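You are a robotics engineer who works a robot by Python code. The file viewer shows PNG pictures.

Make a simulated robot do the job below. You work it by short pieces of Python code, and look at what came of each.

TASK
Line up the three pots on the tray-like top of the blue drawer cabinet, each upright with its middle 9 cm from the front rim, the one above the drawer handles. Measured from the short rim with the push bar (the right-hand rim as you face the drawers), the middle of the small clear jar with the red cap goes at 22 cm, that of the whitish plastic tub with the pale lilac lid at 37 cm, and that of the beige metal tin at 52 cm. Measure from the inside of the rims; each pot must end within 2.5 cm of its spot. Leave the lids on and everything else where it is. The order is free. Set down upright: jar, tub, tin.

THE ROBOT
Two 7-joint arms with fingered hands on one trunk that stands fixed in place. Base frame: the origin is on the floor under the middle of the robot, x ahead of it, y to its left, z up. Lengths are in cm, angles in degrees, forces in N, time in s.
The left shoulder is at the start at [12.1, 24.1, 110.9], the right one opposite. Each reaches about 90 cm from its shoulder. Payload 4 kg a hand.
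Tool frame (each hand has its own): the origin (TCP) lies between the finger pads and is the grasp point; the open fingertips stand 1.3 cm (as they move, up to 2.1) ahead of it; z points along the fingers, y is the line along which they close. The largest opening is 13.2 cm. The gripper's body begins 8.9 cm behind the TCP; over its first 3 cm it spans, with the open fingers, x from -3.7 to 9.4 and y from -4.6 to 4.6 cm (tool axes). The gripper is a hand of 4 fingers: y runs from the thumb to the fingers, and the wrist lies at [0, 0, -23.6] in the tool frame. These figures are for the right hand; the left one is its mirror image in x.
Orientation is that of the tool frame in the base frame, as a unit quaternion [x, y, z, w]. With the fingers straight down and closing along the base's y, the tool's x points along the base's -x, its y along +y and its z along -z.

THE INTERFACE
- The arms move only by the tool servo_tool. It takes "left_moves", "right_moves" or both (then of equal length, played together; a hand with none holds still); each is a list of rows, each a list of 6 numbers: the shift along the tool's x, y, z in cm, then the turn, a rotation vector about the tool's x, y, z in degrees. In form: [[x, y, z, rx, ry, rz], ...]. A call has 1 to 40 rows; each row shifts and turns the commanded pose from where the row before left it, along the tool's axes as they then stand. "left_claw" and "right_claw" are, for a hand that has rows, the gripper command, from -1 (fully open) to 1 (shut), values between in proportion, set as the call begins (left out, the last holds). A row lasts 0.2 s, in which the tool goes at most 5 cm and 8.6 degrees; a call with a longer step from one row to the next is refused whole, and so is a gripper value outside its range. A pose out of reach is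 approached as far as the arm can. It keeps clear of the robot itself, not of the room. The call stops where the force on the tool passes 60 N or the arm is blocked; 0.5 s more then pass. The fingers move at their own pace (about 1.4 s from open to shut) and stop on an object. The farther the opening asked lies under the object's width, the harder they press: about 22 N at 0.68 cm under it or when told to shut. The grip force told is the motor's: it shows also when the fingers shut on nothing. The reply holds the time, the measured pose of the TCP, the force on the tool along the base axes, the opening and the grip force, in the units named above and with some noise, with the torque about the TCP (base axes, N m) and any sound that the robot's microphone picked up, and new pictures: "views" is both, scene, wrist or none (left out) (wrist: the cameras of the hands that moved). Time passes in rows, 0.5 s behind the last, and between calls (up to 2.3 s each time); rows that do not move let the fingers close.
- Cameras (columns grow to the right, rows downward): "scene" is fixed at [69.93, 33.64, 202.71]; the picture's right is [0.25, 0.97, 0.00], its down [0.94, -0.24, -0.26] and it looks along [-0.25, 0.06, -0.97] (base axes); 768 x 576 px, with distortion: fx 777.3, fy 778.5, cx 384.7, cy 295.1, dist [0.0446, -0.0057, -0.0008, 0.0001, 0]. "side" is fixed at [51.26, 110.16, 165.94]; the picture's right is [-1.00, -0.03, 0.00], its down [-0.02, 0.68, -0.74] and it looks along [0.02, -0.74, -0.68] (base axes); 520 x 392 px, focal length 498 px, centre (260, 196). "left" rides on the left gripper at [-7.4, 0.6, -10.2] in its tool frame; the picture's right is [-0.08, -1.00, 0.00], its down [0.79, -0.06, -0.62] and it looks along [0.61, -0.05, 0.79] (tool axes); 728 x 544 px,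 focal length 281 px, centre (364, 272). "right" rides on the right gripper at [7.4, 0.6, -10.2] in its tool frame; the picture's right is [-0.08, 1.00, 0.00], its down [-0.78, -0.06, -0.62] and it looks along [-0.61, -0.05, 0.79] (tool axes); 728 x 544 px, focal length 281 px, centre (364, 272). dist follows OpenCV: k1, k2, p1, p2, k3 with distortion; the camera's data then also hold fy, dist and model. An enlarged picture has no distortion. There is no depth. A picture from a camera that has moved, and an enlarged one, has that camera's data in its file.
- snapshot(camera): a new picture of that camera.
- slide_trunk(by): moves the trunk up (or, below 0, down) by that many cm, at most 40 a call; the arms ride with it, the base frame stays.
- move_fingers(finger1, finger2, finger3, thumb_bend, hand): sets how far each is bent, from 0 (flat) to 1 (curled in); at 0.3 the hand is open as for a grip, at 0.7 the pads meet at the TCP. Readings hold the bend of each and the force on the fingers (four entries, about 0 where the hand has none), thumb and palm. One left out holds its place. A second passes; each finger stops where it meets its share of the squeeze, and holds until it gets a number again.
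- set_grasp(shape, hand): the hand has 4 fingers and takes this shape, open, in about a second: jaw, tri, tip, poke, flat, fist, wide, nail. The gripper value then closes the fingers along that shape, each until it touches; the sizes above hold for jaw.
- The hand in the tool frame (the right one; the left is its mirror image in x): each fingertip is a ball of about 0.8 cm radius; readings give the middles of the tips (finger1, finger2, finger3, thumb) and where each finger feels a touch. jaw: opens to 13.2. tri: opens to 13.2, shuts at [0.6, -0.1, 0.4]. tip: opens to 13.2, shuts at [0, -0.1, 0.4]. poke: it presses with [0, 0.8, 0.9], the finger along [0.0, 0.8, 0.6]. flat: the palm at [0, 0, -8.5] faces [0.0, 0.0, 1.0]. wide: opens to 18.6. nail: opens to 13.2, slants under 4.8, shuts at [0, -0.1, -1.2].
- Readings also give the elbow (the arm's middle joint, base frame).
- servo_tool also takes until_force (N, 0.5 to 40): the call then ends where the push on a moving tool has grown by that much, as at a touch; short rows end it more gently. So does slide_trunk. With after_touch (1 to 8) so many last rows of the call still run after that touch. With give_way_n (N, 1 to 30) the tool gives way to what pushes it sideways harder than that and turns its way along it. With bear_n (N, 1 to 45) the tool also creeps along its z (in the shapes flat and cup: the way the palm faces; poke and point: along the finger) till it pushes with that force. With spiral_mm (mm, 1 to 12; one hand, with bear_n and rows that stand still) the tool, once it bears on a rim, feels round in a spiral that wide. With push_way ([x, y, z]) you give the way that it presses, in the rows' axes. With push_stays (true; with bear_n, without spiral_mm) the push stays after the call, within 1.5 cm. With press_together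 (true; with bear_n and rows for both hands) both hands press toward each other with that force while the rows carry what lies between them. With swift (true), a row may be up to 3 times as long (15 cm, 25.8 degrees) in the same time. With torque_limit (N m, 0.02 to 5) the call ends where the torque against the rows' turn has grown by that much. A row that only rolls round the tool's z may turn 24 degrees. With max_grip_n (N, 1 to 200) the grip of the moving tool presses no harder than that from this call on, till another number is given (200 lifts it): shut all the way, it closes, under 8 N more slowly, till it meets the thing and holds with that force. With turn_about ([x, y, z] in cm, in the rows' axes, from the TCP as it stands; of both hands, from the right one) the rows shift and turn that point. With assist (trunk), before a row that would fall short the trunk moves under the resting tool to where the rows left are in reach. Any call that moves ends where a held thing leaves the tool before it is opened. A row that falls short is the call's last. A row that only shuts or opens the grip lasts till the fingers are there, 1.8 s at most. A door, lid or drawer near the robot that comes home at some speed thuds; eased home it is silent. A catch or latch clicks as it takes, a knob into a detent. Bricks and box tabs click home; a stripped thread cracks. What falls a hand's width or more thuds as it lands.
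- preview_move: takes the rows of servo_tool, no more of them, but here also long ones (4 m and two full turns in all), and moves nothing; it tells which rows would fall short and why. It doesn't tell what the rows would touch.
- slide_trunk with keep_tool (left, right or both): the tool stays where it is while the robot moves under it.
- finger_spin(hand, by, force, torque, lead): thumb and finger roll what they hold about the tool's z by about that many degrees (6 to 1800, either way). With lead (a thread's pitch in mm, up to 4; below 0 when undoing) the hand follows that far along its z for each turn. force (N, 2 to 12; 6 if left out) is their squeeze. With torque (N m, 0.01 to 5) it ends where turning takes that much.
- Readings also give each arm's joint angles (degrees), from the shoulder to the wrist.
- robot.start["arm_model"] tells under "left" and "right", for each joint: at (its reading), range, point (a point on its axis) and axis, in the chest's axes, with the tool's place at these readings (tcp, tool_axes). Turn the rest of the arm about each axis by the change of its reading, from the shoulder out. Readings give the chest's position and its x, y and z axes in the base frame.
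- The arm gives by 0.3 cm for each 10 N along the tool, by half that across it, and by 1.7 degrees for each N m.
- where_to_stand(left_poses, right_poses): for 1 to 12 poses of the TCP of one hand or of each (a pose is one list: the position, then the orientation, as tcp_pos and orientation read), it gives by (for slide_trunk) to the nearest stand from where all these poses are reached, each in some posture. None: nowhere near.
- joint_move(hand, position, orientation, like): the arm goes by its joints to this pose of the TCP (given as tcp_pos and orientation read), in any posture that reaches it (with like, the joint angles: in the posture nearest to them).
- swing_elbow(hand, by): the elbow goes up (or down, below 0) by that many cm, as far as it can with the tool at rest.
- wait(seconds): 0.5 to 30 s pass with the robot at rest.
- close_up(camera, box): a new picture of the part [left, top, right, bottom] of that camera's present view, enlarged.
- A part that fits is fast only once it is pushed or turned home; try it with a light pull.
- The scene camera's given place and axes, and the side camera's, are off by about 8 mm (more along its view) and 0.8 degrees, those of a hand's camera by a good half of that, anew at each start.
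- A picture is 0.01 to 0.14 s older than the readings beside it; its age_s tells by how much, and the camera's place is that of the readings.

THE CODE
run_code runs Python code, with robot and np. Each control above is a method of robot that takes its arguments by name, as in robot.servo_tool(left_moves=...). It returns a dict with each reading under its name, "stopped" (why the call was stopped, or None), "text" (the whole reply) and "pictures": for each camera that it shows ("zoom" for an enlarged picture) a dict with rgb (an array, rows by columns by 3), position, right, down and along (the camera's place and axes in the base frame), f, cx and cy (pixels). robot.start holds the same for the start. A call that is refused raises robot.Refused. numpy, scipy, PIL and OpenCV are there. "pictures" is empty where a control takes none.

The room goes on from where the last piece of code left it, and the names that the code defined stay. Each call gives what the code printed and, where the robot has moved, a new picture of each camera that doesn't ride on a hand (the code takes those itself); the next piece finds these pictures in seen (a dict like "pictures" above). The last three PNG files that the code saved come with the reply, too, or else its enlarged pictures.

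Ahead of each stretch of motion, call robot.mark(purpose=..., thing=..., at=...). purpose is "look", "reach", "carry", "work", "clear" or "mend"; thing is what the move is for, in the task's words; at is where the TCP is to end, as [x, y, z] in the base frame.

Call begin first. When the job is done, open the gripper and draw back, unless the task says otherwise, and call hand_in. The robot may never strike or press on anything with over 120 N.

Request:
begin()

```text
The code runs in /workdir/runs/start0.
time_s: 0.0
left_tcp_pos: [36.18, 46.15, 125.97]
left_orientation: [0.001, 1.0, 0.0, 0.0]
left_ft_force: [0.8, 0.1, -0.1]
left_moment: [0.02, 0.05, -0.05]
left_width: 13.21
left_gripper_force: 0.1
left_shape: jaw
left_bend: [0.3, 0.3, 0.3, 0.3]
left_finger forces: [0.0, 0.1, 0.0, 0.0, 0.1, 0.0]
left_fingertips: [[-2.3, 7.4, 0.59], [0.02, 7.39, 0.49], [2.3, 7.38, 0.56], [0.02, -7.58, 0.4]]
left_joint angles: [169.6, -17.2, -82.6, 91.2, 28.9, -100.8, 13.9]
left_elbow: [27.09, 16.87, 140.91]
right_tcp_pos: [46.05, 0.27, 125.22]
right_orientation: [0.0, 1.0, 0.001, 0.0]
right_ft_force: [0.3, 0.1, -0.2]
right_moment: [0.01, -0.01, 0.0]
right_width: 13.16
right_gripper_force: 0.1
right_shape: jaw
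right_bend: [0.3, 0.3, 0.3, 0.3]
right_finger forces: [0.1, 0.1, 0.0, 0.0, 0.0, 0.0]
right_fingertips: [[2.28, 7.4, 0.48], [0.04, 7.34, 0.5], [-2.27, 7.34, 0.47], [-0.02, -7.51, 0.31]]
right_joint angles: [169.6, 6.2, 65.4, 73.5, -26.7, -99.2, -32.1]
right_elbow: [28.58, -25.08, 141.44]
trunk travel left (down, up): [-12.5, 22.6]
chest position: [10.05, 0.05, 111.41]
chest axes: [[0.9616, 0.0, -0.2744], [0.0, 1.0, 0.0], [0.2744, 0.0, 0.9616]]
at 0 s; pictures: scene, side
```

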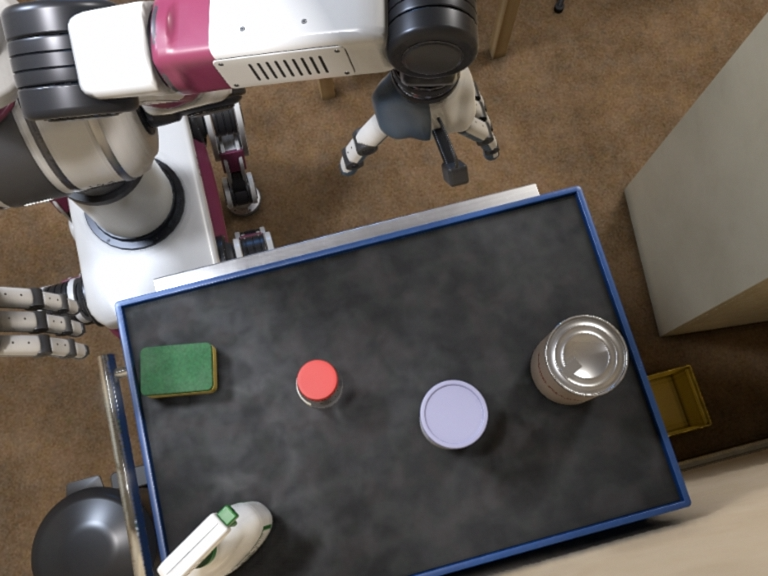

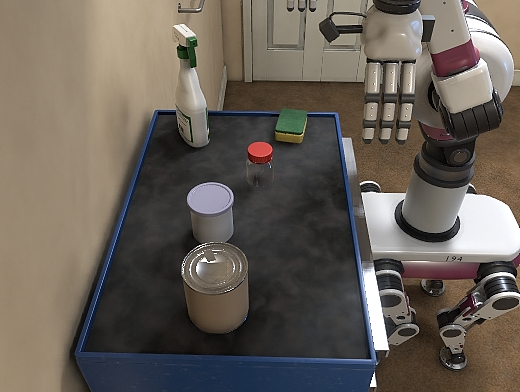

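```python
import numpy as np, cv2
from PIL import Image
st=robot.start
print(st.keys())
for k,p in st['pictures'].items():
    print(k,{a:b for a,b in p.items() if a!='rgb'})
print(st['arm_model'])
S=st['pictures']['scene']; D=st['pictures']['side']
Image.fromarray(S['rgb']).resize((1536,1152),Image.LANCZOS).save('scene.png')
Image.fromarray(D['rgb']).resize((1560,1176),Image.LANCZOS).save('side.png')
```

```text
dict_keys(['stopped', 'text', 'time_s', 'left_tcp_pos', 'left_orientation', 'left_ft_force', 'left_moment', 'left_width', 'left_gripper_force', 'left_shape', 'left_bend', 'left_finger forces', 'left_fingertips', 'left_joint angles', 'left_elbow', 'right_tcp_pos', 'right_orientation', 'right_ft_force', 'right_moment', 'right_width', 'right_gripper_force', 'right_shape', 'right_bend', 'right_finger forces', 'right_fingertips', 'right_joint angles', 'right_elbow', 'trunk travel left (down, up)', 'chest position', 'chest axes', 'pictures', 'arm_model'])
scene {'position': array([ 69.93,  33.64, 202.71]), 'right': array([0.2534, 0.9674, 0.    ]), 'down': array([ 0.9351, -0.2449, -0.2562]), 'along': array([-0.2478,  0.0649, -0.9666]), 'f': 777.3, 'cx': 384.7, 'cy': 295.1, 'fy': 778.5, 'dist': array([ 0.0446, -0.0057, -0.0008,  0.0001,  0.    ]), 'model': 'radial', 'age_s': 0.021}
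right {'position': array([ 38.58,   0.91, 135.64]), 'right': array([7.81e-02, 9.97e-01, 1.00e-04]), 'down': array([ 0.7846, -0.0615,  0.6169]), 'along': array([ 0.6151, -0.0481, -0.787 ]), 'f': 280.6, 'cx': 364.0, 'cy': 272.0, 'age_s': 0.03}
left {'position': array([ 43.48,  46.61, 135.97]), 'right': array([ 7.71e-02, -9.97e-01,  8.00e-04]), 'down': array([-0.7854, -0.0602,  0.6161]), 'along': array([-0.6143, -0.0481, -0.7877]), 'f': 280.6, 'cx': 364.0, 'cy': 272.0, 'age_s': 0.042}
side {'position': array([ 51.26, 110.16, 165.94]), 'right': array([-0.9995, -0.0303,  0.    ]), 'down': array([-0.0205,  0.6751, -0.7374]), 'along': array([ 0.0224, -0.7371, -0.6754]), 'f': 498.2, 'cx': 260.0, 'cy': 196.0, 'age_s': 0.037}
{'left': {'at': [169.6, -17.2, -82.61, 91.19, 28.86, -100.83, 13.92], 'range': [[-66.0, 170.0], [-23.0, 147.0], [-147.0, 147.0], [2.0, 144.0], [-164.0, 164.0], [-115.0, 115.0], [-172.0, 172.0]], 'point': [[2.0, 17.02, 0.0], [2.0, 24.12, 0.0], [3.78, 21.07, 9.67], [8.47, 16.85, 33.05], [10.79, 25.68, 38.42], [14.57, 46.21, 43.71], [16.08, 46.22, 38.42]], 'axis': [[0.0, -1.0, 0.0], [-0.9836, 0.0, 0.1806], [-0.1725, 0.2956, -0.9396], [-0.9685, 0.1229, 0.2165], [-0.1758, -0.9533, -0.2456], [0.9333, -0.2408, 0.2665], [-0.2746, -0.0001, 0.9616]], 'slides': [False, False, False, False, False, False, False], 'tcp': [21.06, 46.22, 20.98], 'tool_axes': [[-0.9616, 0.0002, -0.2746], [0.0002, 1.0, 0.0002], [0.2746, 0.0001, -0.9616]]}, 'right': {'at': [169.6, 6.2, 65.39, 73.47, -26.72, -99.25, -32.13], 'range': [[-66.0, 170.0], [-23.0, 147.0], [-147.0, 147.0], [2.0, 144.0], [-164.0, 164.0], [-115.0, 115.0], [-172.0, 172.0]], 'point': [[2.0, -17.02, 0.0], [2.0, -24.12, 0.0], [3.85, -25.23, 10.07], [9.46, -25.08, 33.62], [14.29, -17.7, 39.48], [24.21, 0.3, 45.92], [25.72, 0.3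, 40.63]], 'axis': [[0.0, -1.0, 0.0], [0.9836, 0.0, -0.1806], [0.1795, -0.108, 0.9778], [-0.8861, 0.414, 0.2084], [0.4607, 0.8358, 0.2987], [0.8142, -0.5319, 0.2326], [0.2746, 0.0, -0.9616]], 'slides': [False, False, False, False, False, False, False], 'tcp': [30.7, 0.3, 23.19], 'tool_axes': [[-0.9616, 0.0001, -0.2746], [0.0001, 1.0, 0.0], [0.2746, 0.0, -0.9616]]}}
at 0 s; pictures: scene.png, side.png
```

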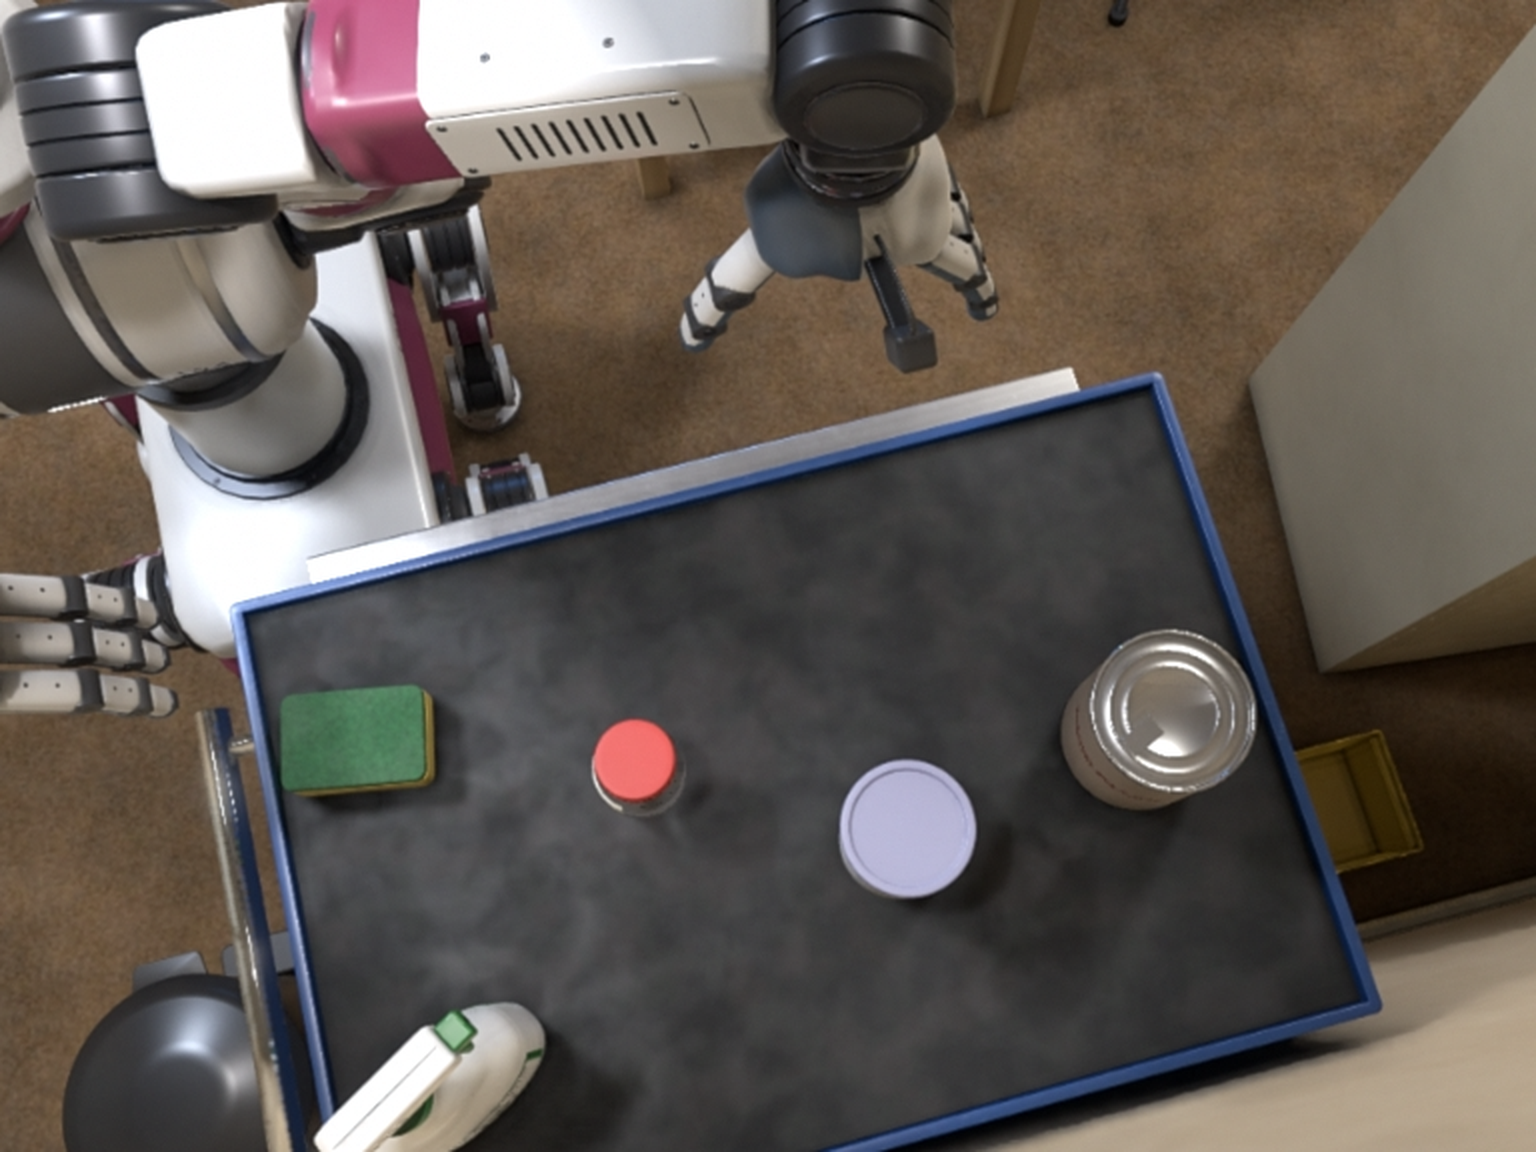

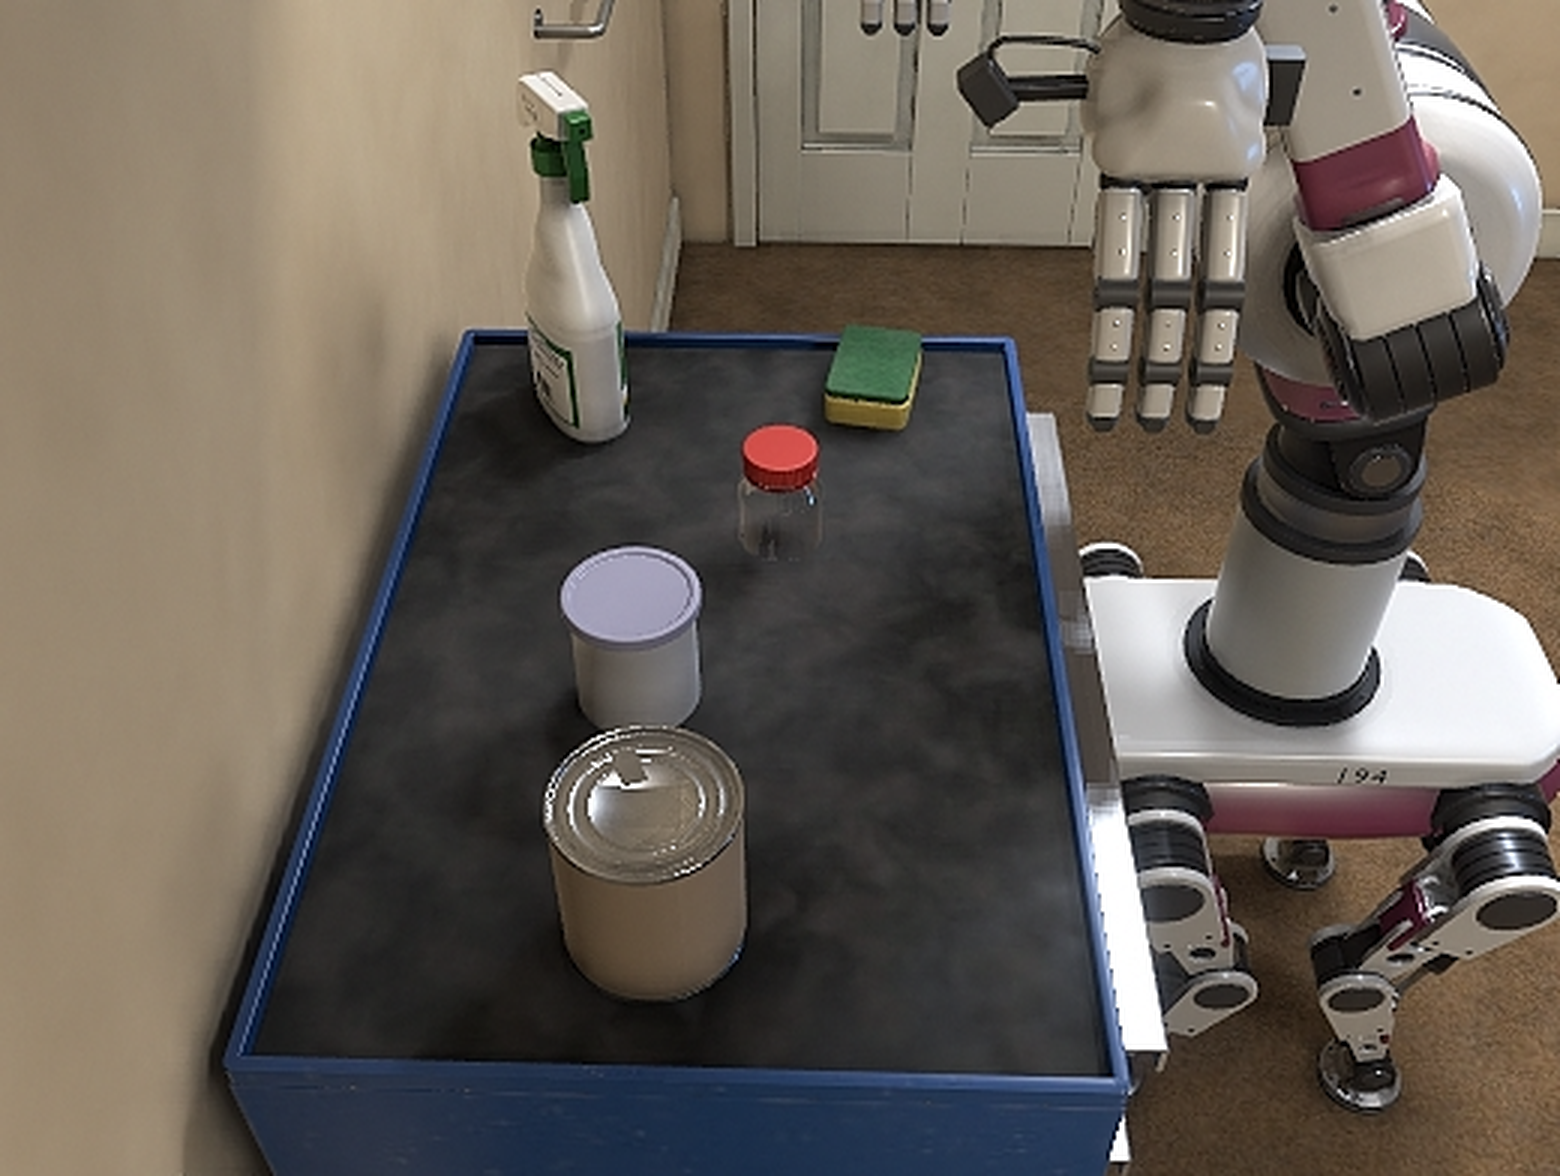

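```python
L0=robot.snapshot(camera='left')['pictures']['left']; R0=robot.snapshot(camera='right')['pictures']['right']
Image.fromarray(L0['rgb']).resize((1456,1088),Image.LANCZOS).save('L.png')
Image.fromarray(R0['rgb']).resize((1456,1088),Image.LANCZOS).save('R.png')
print({a:b for a,b in L0.items() if a!='rgb'});print({a:b for a,b in R0.items() if a!='rgb'})
```

```text
{'position': array([ 43.48,  46.61, 135.97]), 'right': array([ 7.71e-02, -9.97e-01,  8.00e-04]), 'down': array([-0.7854, -0.0602,  0.6161]), 'along': array([-0.6143, -0.0481, -0.7877]), 'f': 280.6, 'cx': 364.0, 'cy': 272.0, 'age_s': 0.042}
{'position': array([ 38.58,   0.91, 135.64]), 'right': array([7.81e-02, 9.97e-01, 1.00e-04]), 'down': array([ 0.7846, -0.0615,  0.6169]), 'along': array([ 0.6151, -0.0481, -0.787 ]), 'f': 280.6, 'cx': 364.0, 'cy': 272.0, 'age_s': 0.03}
at 0 s; pictures: L.png, R.png
```

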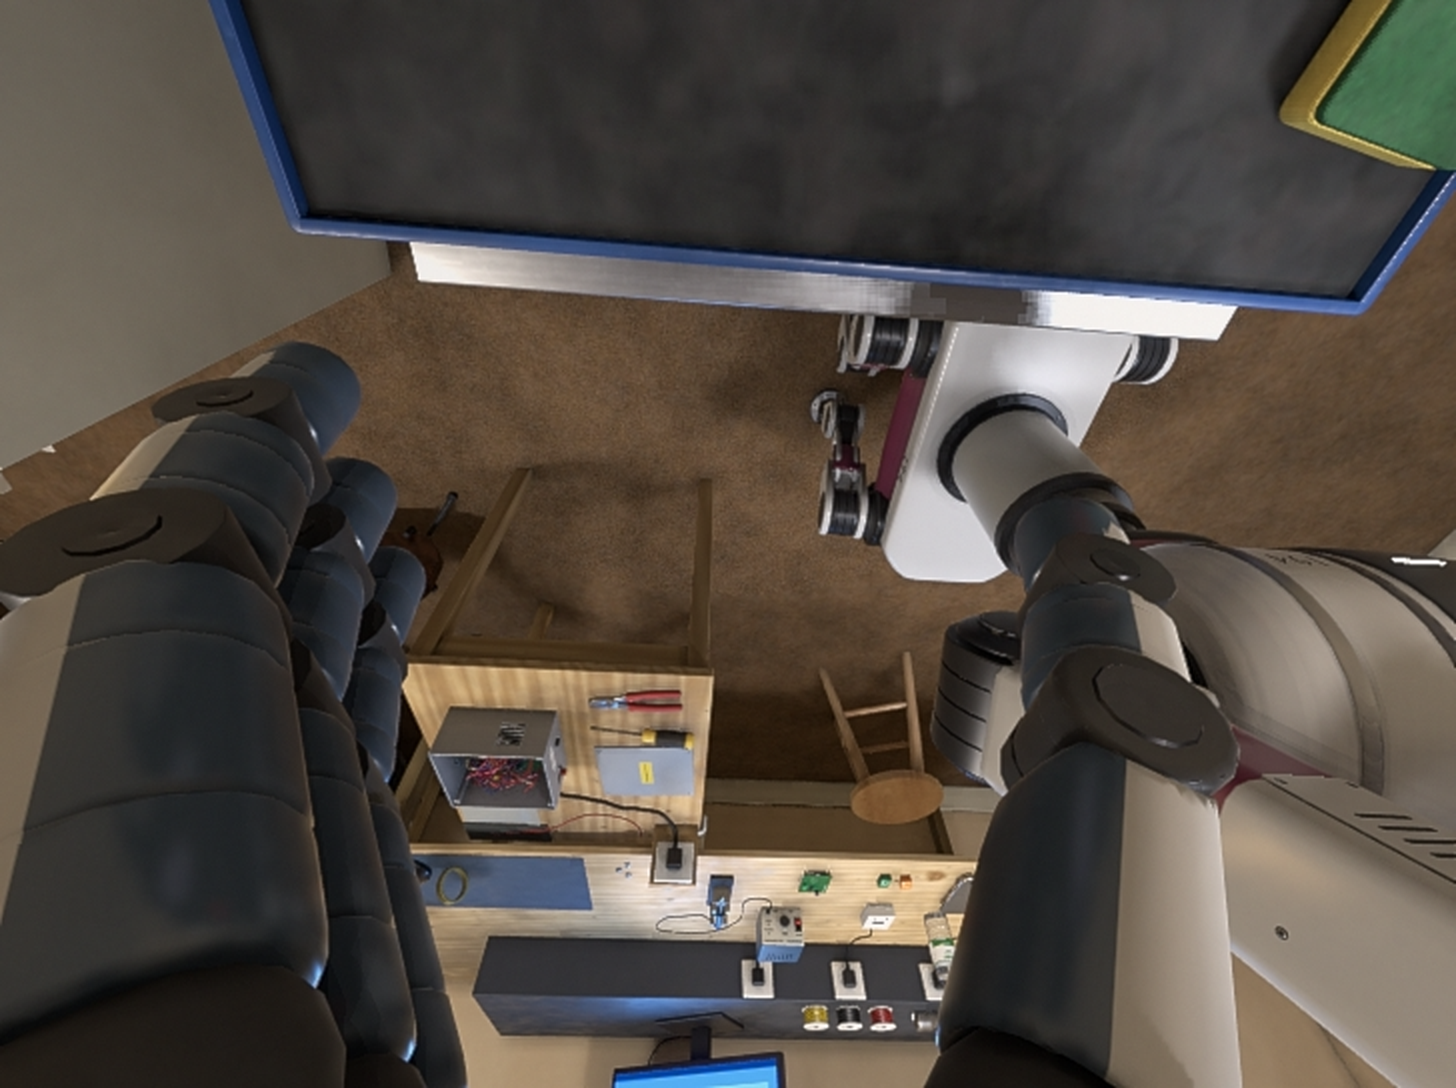

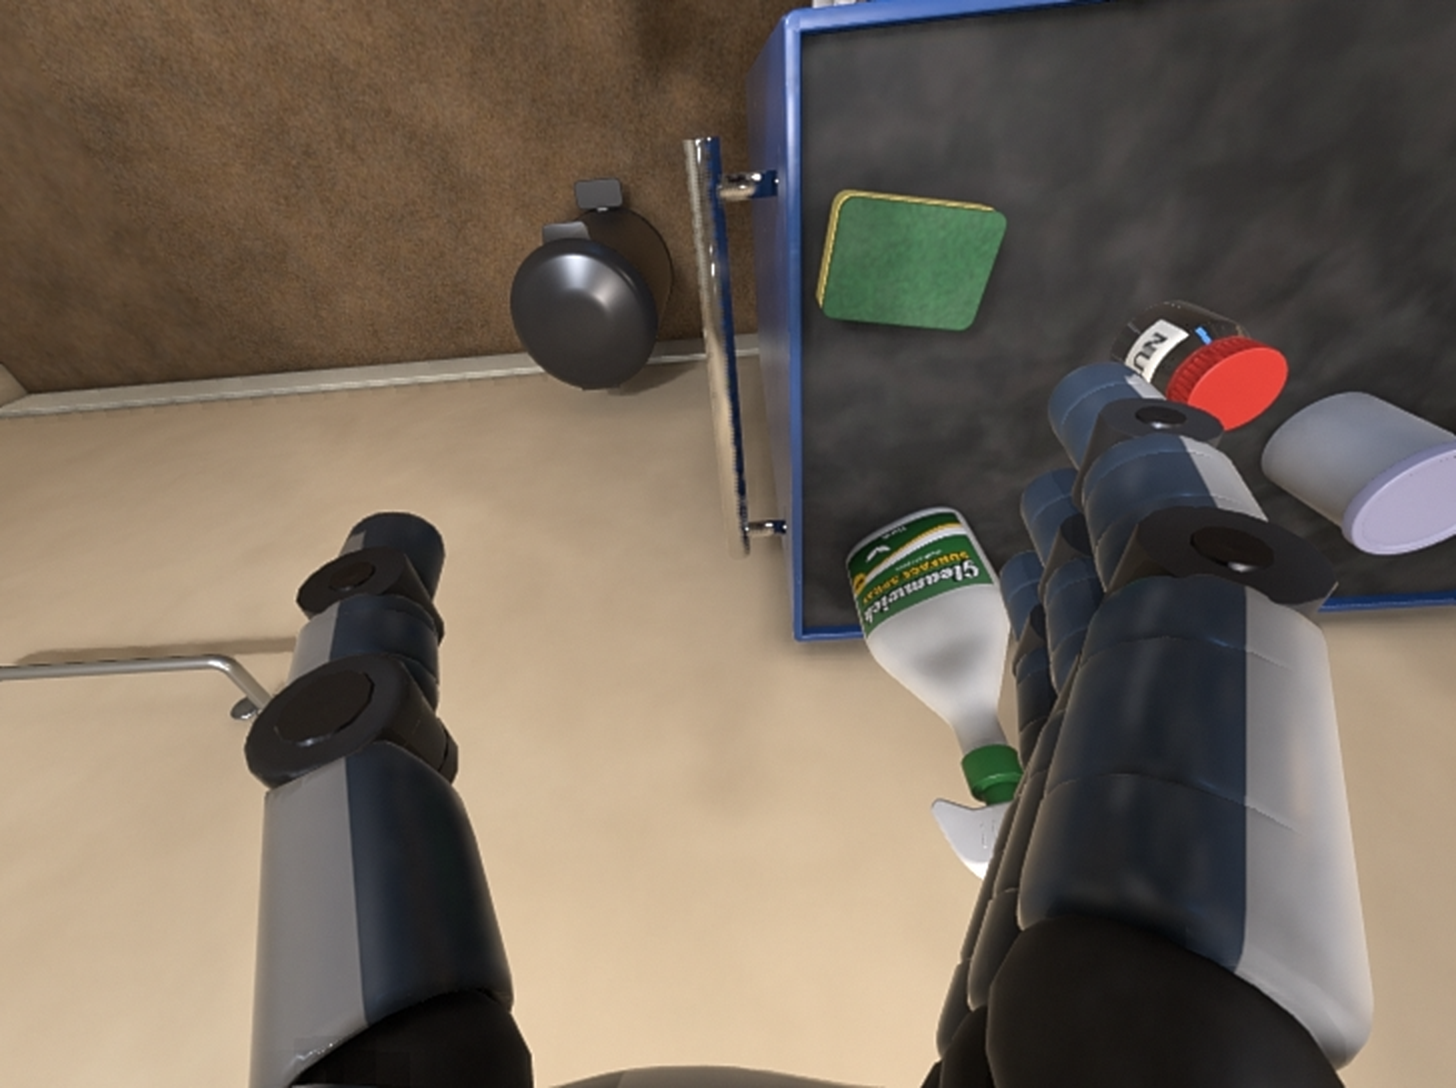

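```python
Z={}
def zoom(name,cam,box):
    p=robot.close_up(camera=cam,box=box)['pictures']['zoom']; Z[name]=p
    print(name,p['rgb'].shape,{a:(np.round(b,3) if not isinstance(b,str) else b) for a,b in p.items() if a!='rgb'})
    return p
def sheet(names,fn,cols=2):
    ims=[Z[n]['rgb'] for n in names]
    h=max(i.shape[0] for i in ims); w=max(i.shape[1] for i in ims)
    rows=(len(ims)+cols-1)//cols
    out=np.zeros((rows*h,cols*w,3),np.uint8)
    for k,i in enumerate(ims):
        out[(k//cols)*h:(k//cols)*h+i.shape[0],(k%cols)*w:(k%cols)*w+i.shape[1]]=i
    Image.fromarray(out).save(fn); print(fn,w,h)
zoom('sFR','scene',[80,260,208,356]); zoom('sFL','scene',[510,150,638,246]); zoom('sBL','scene',[620,450,748,546]); zoom('sbar','scene',[60,330,188,426])
sheet(['sFR','sFL','sBL','sbar'],'a.png')
```

```text
sFR (576, 768, 3) {'position': array([ 69.93,  33.64, 202.71]), 'right': array([0.253, 0.967, 0.   ]), 'down': array([ 0.935, -0.245, -0.256]), 'along': array([-0.248,  0.065, -0.967]), 'f': np.float64(4682.1), 'cx': np.float64(1826.6), 'cy': np.float64(210.1), 'age_s': np.float64(0.021)}
sFL (576, 768, 3) {'position': array([ 69.93,  33.64, 202.71]), 'right': array([0.253, 0.967, 0.   ]), 'down': array([ 0.935, -0.245, -0.256]), 'along': array([-0.248,  0.065, -0.967]), 'f': np.float64(4678.1), 'cx': np.float64(-750.4), 'cy': np.float64(869.1), 'age_s': np.float64(0.021)}
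sBL (576, 768, 3) {'position': array([ 69.93,  33.64, 202.71]), 'right': array([0.253, 0.967, 0.   ]), 'down': array([ 0.935, -0.245, -0.256]), 'along': array([-0.248,  0.065, -0.967]), 'f': np.float64(4690.1), 'cx': np.float64(-1404.7), 'cy': np.float64(-924.3), 'age_s': np.float64(0.021)}
sbar (576, 768, 3) {'position': array([ 69.93,  33.64, 202.71]), 'right': array([0.253, 0.967, 0.   ]), 'down': array([ 0.935, -0.245, -0.256]), 'along': array([-0.248,  0.065, -0.967]), 'f': np.float64(4686.1), 'cx': np.float64(1946.1), 'cy': np.float64(-209.5), 'age_s': np.float64(0.021)}
a.png 768 576
at 0 s; pictures: a.png
```

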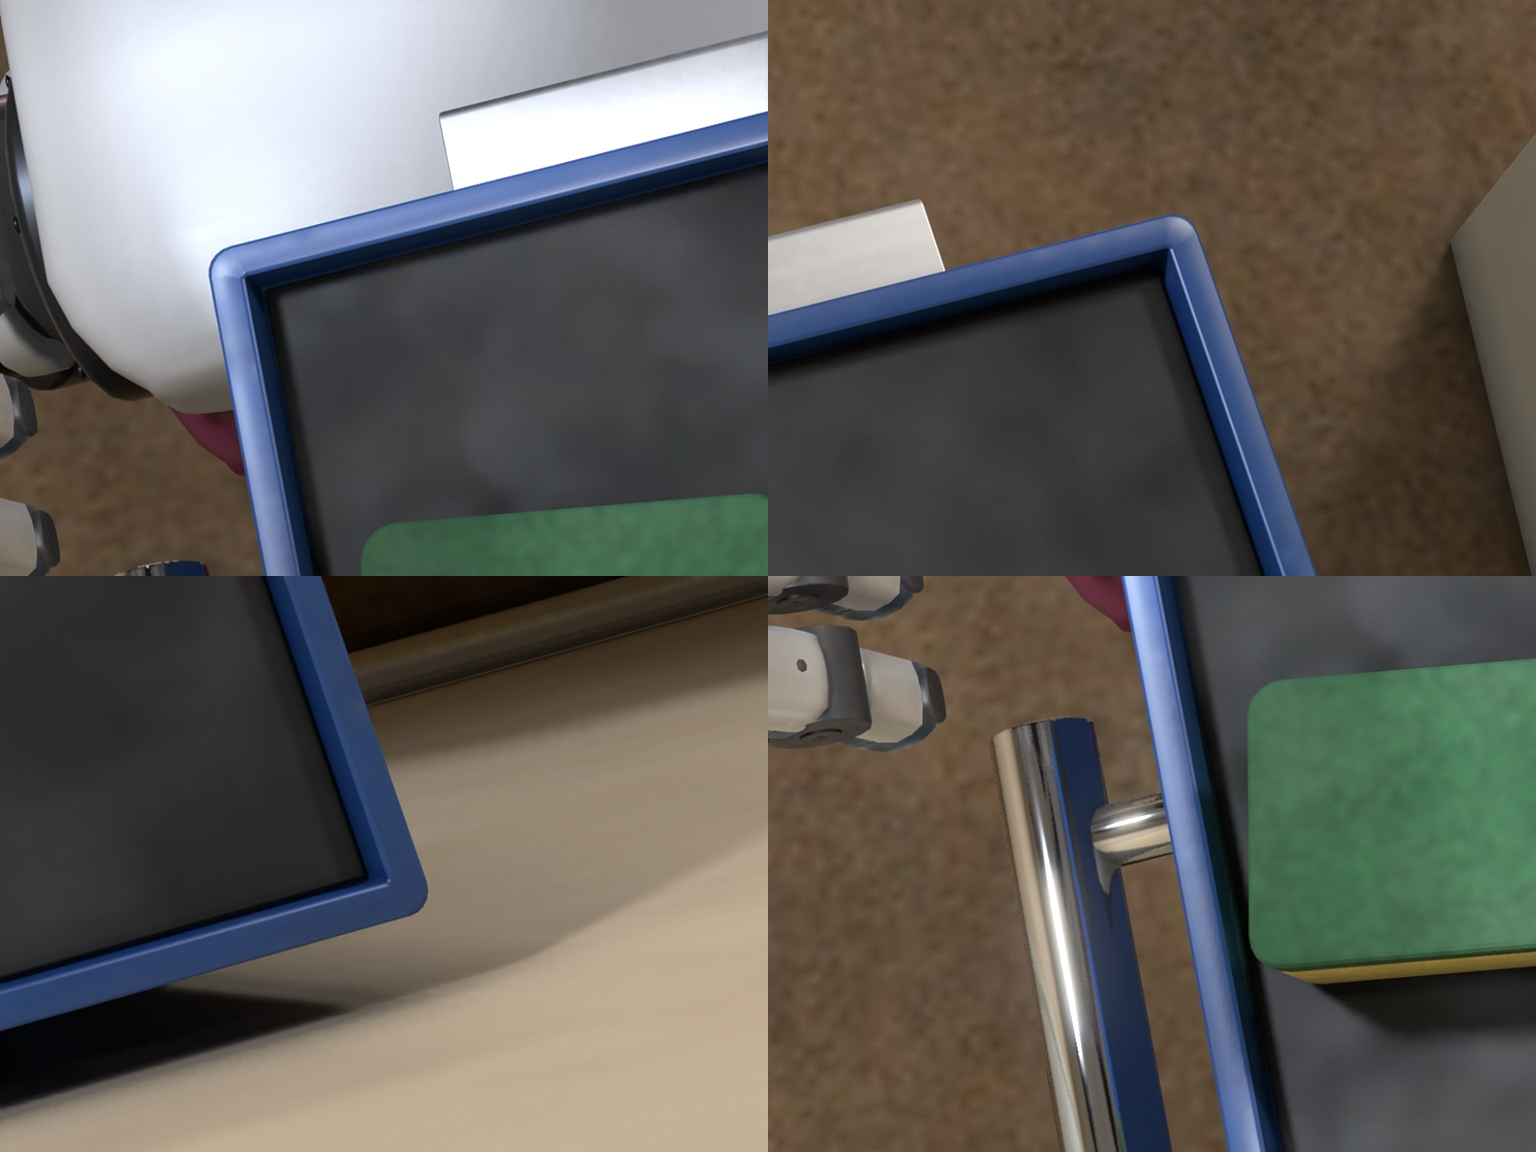

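```python
zoom('dFR','side',[295,85,382,150]); zoom('dFL','side',[325,325,412,390]); zoom('dBL','side',[45,320,132,385]); zoom('dBR','side',[120,85,207,150])
sheet(['dFR','dFL','dBL','dBR'],'a.png')
zoom('lFL','left',[110,70,232,161]); zoom('lFR','left',[605,100,727,191]); zoom('rFR','right',[340,0,462,91]); zoom('rBR','right',[350,260,472,351])
sheet(['lFL','lFR','rFR','rBR'],'b.png')
```

```text
dFR (392, 520, 3) {'position': array([ 51.26, 110.16, 165.94]), 'right': array([-1.  , -0.03,  0.  ]), 'down': array([-0.02 ,  0.675, -0.737]), 'along': array([ 0.022, -0.737, -0.675]), 'f': np.float64(2977.6), 'cx': np.float64(-209.2), 'cy': np.float64(665.2), 'age_s': np.float64(0.037)}
dFL (392, 520, 3) {'position': array([ 51.26, 110.16, 165.94]), 'right': array([-1.  , -0.03,  0.  ]), 'down': array([-0.02 ,  0.675, -0.737]), 'along': array([ 0.022, -0.737, -0.675]), 'f': np.float64(2977.6), 'cx': np.float64(-388.5), 'cy': np.float64(-769.3), 'age_s': np.float64(0.037)}
dBL (392, 520, 3) {'position': array([ 51.26, 110.16, 165.94]), 'right': array([-1.  , -0.03,  0.  ]), 'down': array([-0.02 ,  0.675, -0.737]), 'along': array([ 0.022, -0.737, -0.675]), 'f': np.float64(2977.6), 'cx': np.float64(1285.1), 'cy': np.float64(-739.4), 'age_s': np.float64(0.037)}
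dBR (392, 520, 3) {'position': array([ 51.26, 110.16, 165.94]), 'right': array([-1.  , -0.03,  0.  ]), 'down': array([-0.02 ,  0.675, -0.737]), 'along': array([ 0.022, -0.737, -0.675]), 'f': np.float64(2977.6), 'cx': np.float64(836.8), 'cy': np.float64(665.2), 'age_s': np.float64(0.037)}
a.png 520 392
lFL (544, 728, 3) {'position': array([ 43.48,  46.61, 135.97]), 'right': array([ 0.077, -0.997,  0.001]), 'down': array([-0.785, -0.06 ,  0.616]), 'along': array([-0.614, -0.048, -0.788]), 'f': np.float64(1674.5), 'cx': np.float64(1515.7), 'cy': np.float64(1205.9), 'age_s': np.float64(0.042)}
lFR (544, 728, 3) {'position': array([ 43.48,  46.61, 135.97]), 'right': array([ 0.077, -0.997,  0.001]), 'down': array([-0.785, -0.06 ,  0.616]), 'along': array([-0.614, -0.048, -0.788]), 'f': np.float64(1674.5), 'cx': np.float64(-1438.1), 'cy': np.float64(1026.9), 'age_s': np.float64(0.042)}
rFR (544, 728, 3) {'position': array([ 38.58,   0.91, 135.64]), 'right': array([0.078, 0.997, 0.   ]), 'down': array([ 0.785, -0.062,  0.617]), 'along': array([ 0.615, -0.048, -0.787]), 'f': np.float64(1674.5), 'cx': np.float64(143.2), 'cy': np.float64(1623.1), 'age_s': np.float64(0.03)}
rBR (544, 728, 3) {'position': array([ 38.58,   0.91, 135.64]), 'right': array([0.078, 0.997, 0.   ]), 'down': array([ 0.785, -0.062,  0.617]), 'along': array([ 0.615, -0.048, -0.787]), 'f': np.float64(1674.5), 'cx': np.float64(83.5), 'cy': np.float64(72.1), 'age_s': np.float64(0.03)}
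b.png 728 544
at 0 s; pictures: a.png, b.png
```

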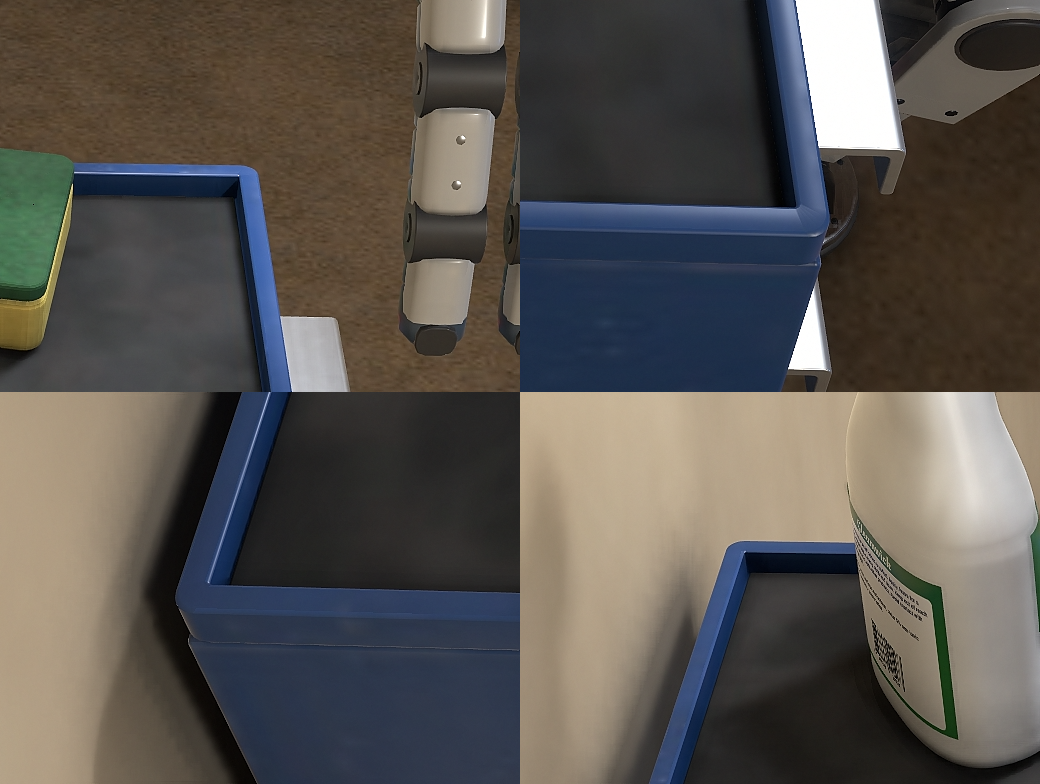

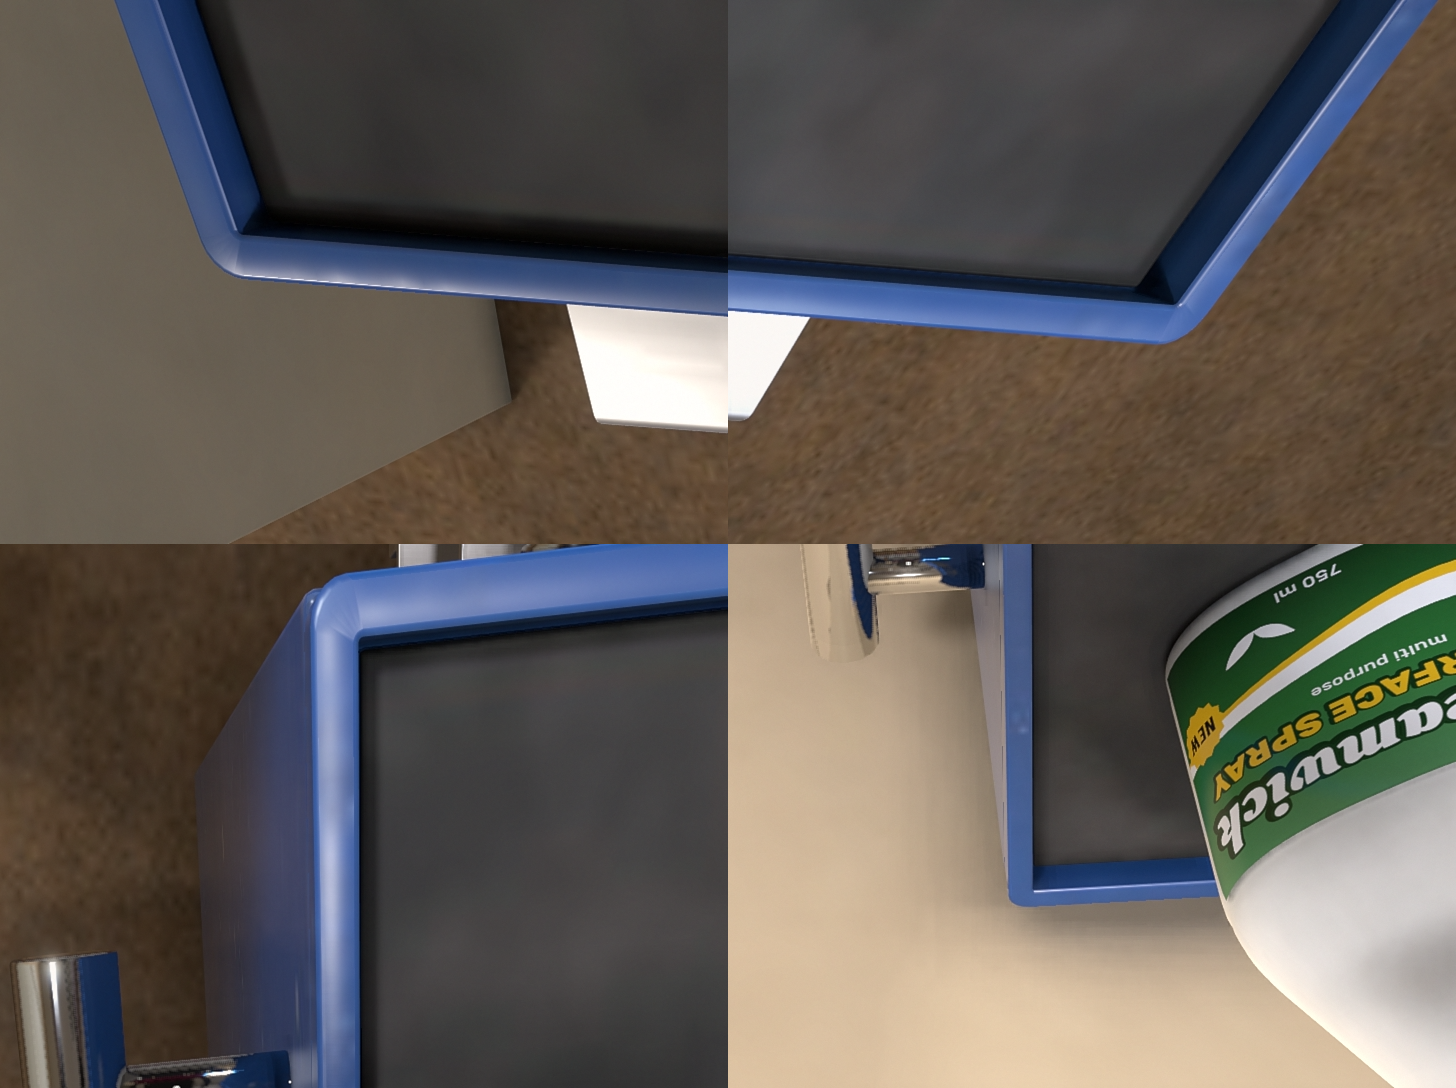

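```python
zoom('sJ','scene',[255,335,383,431]); zoom('sT','scene',[390,366,518,462]); zoom('sN','scene',[510,308,646,410]); zoom('sH','scene',[330,90,510,225])
sheet(['sJ','sT','sN','sH'],'a.png')
zoom('dJ','side',[216,132,303,197]); zoom('dT','side',[165,178,260,250]); zoom('dN','side',[148,236,284,338]); zoom('dH','side',[345,90,432,155])
sheet(['dJ','dT','dN','dH'],'b.png')
zoom('rJ','right',[540,135,662,226]); zoom('rT','right',[605,190,727,281])
sheet(['rJ','rT'],'c.png')
```

```text
sJ (576, 768, 3) {'position': array([ 69.93,  33.64, 202.71]), 'right': array([0.253, 0.967, 0.   ]), 'down': array([ 0.935, -0.245, -0.256]), 'along': array([-0.248,  0.065, -0.967]), 'f': np.float64(4670.1), 'cx': np.float64(778.2), 'cy': np.float64(-239.0), 'age_s': np.float64(0.021)}
sT (576, 768, 3) {'position': array([ 69.93,  33.64, 202.71]), 'right': array([0.253, 0.967, 0.   ]), 'down': array([ 0.935, -0.245, -0.256]), 'along': array([-0.248,  0.065, -0.967]), 'f': np.float64(4673.1), 'cx': np.float64(-32.0), 'cy': np.float64(-424.8), 'age_s': np.float64(0.021)}
sN (576, 768, 3) {'position': array([ 69.93,  33.64, 202.71]), 'right': array([0.253, 0.967, 0.   ]), 'down': array([ 0.935, -0.245, -0.256]), 'along': array([-0.248,  0.065, -0.967]), 'f': np.float64(4407.1), 'cx': np.float64(-707.6), 'cy': np.float64(-73.3), 'age_s': np.float64(0.021)}
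sH (576, 768, 3) {'position': array([ 69.93,  33.64, 202.71]), 'right': array([0.253, 0.967, 0.   ]), 'down': array([ 0.935, -0.245, -0.256]), 'along': array([-0.248,  0.065, -0.967]), 'f': np.float64(3321.5), 'cx': np.float64(233.6), 'cy': np.float64(873.1), 'age_s': np.float64(0.021)}
a.png 768 576
dJ (392, 520, 3) {'position': array([ 51.26, 110.16, 165.94]), 'right': array([-1.  , -0.03,  0.  ]), 'down': array([-0.02 ,  0.675, -0.737]), 'along': array([ 0.022, -0.737, -0.675]), 'f': np.float64(2977.6), 'cx': np.float64(263.0), 'cy': np.float64(384.3), 'age_s': np.float64(0.037)}
dT (392, 520, 3) {'position': array([ 51.26, 110.16, 165.94]), 'right': array([-1.  , -0.03,  0.  ]), 'down': array([-0.02 ,  0.675, -0.737]), 'along': array([ 0.022, -0.737, -0.675]), 'f': np.float64(2712.3), 'cx': np.float64(518.6), 'cy': np.float64(98.0), 'age_s': np.float64(0.037)}
dN (392, 520, 3) {'position': array([ 51.26, 110.16, 165.94]), 'right': array([-1.  , -0.03,  0.  ]), 'down': array([-0.02 ,  0.675, -0.737]), 'along': array([ 0.022, -0.737, -0.675]), 'f': np.float64(1904.8), 'cx': np.float64(428.2), 'cy': np.float64(-151.9), 'age_s': np.float64(0.037)}
dH (392, 520, 3) {'position': array([ 51.26, 110.16, 165.94]), 'right': array([-1.  , -0.03,  0.  ]), 'down': array([-0.02 ,  0.675, -0.737]), 'along': array([ 0.022, -0.737, -0.675]), 'f': np.float64(2977.6), 'cx': np.float64(-508.0), 'cy': np.float64(635.3), 'age_s': np.float64(0.037)}
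b.png 520 392
rJ (544, 728, 3) {'position': array([ 38.58,   0.91, 135.64]), 'right': array([0.078, 0.997, 0.   ]), 'down': array([ 0.785, -0.062,  0.617]), 'along': array([ 0.615, -0.048, -0.787]), 'f': np.float64(1674.5), 'cx': np.float64(-1050.2), 'cy': np.float64(818.0), 'age_s': np.float64(0.03)}
rT (544, 728, 3) {'position': array([ 38.58,   0.91, 135.64]), 'right': array([0.078, 0.997, 0.   ]), 'down': array([ 0.785, -0.062,  0.617]), 'along': array([ 0.615, -0.048, -0.787]), 'f': np.float64(1674.5), 'cx': np.float64(-1438.1), 'cy': np.float64(489.8), 'age_s': np.float64(0.03)}
c.png 728 544
at 0 s; pictures: a.png, b.png, c.png
```

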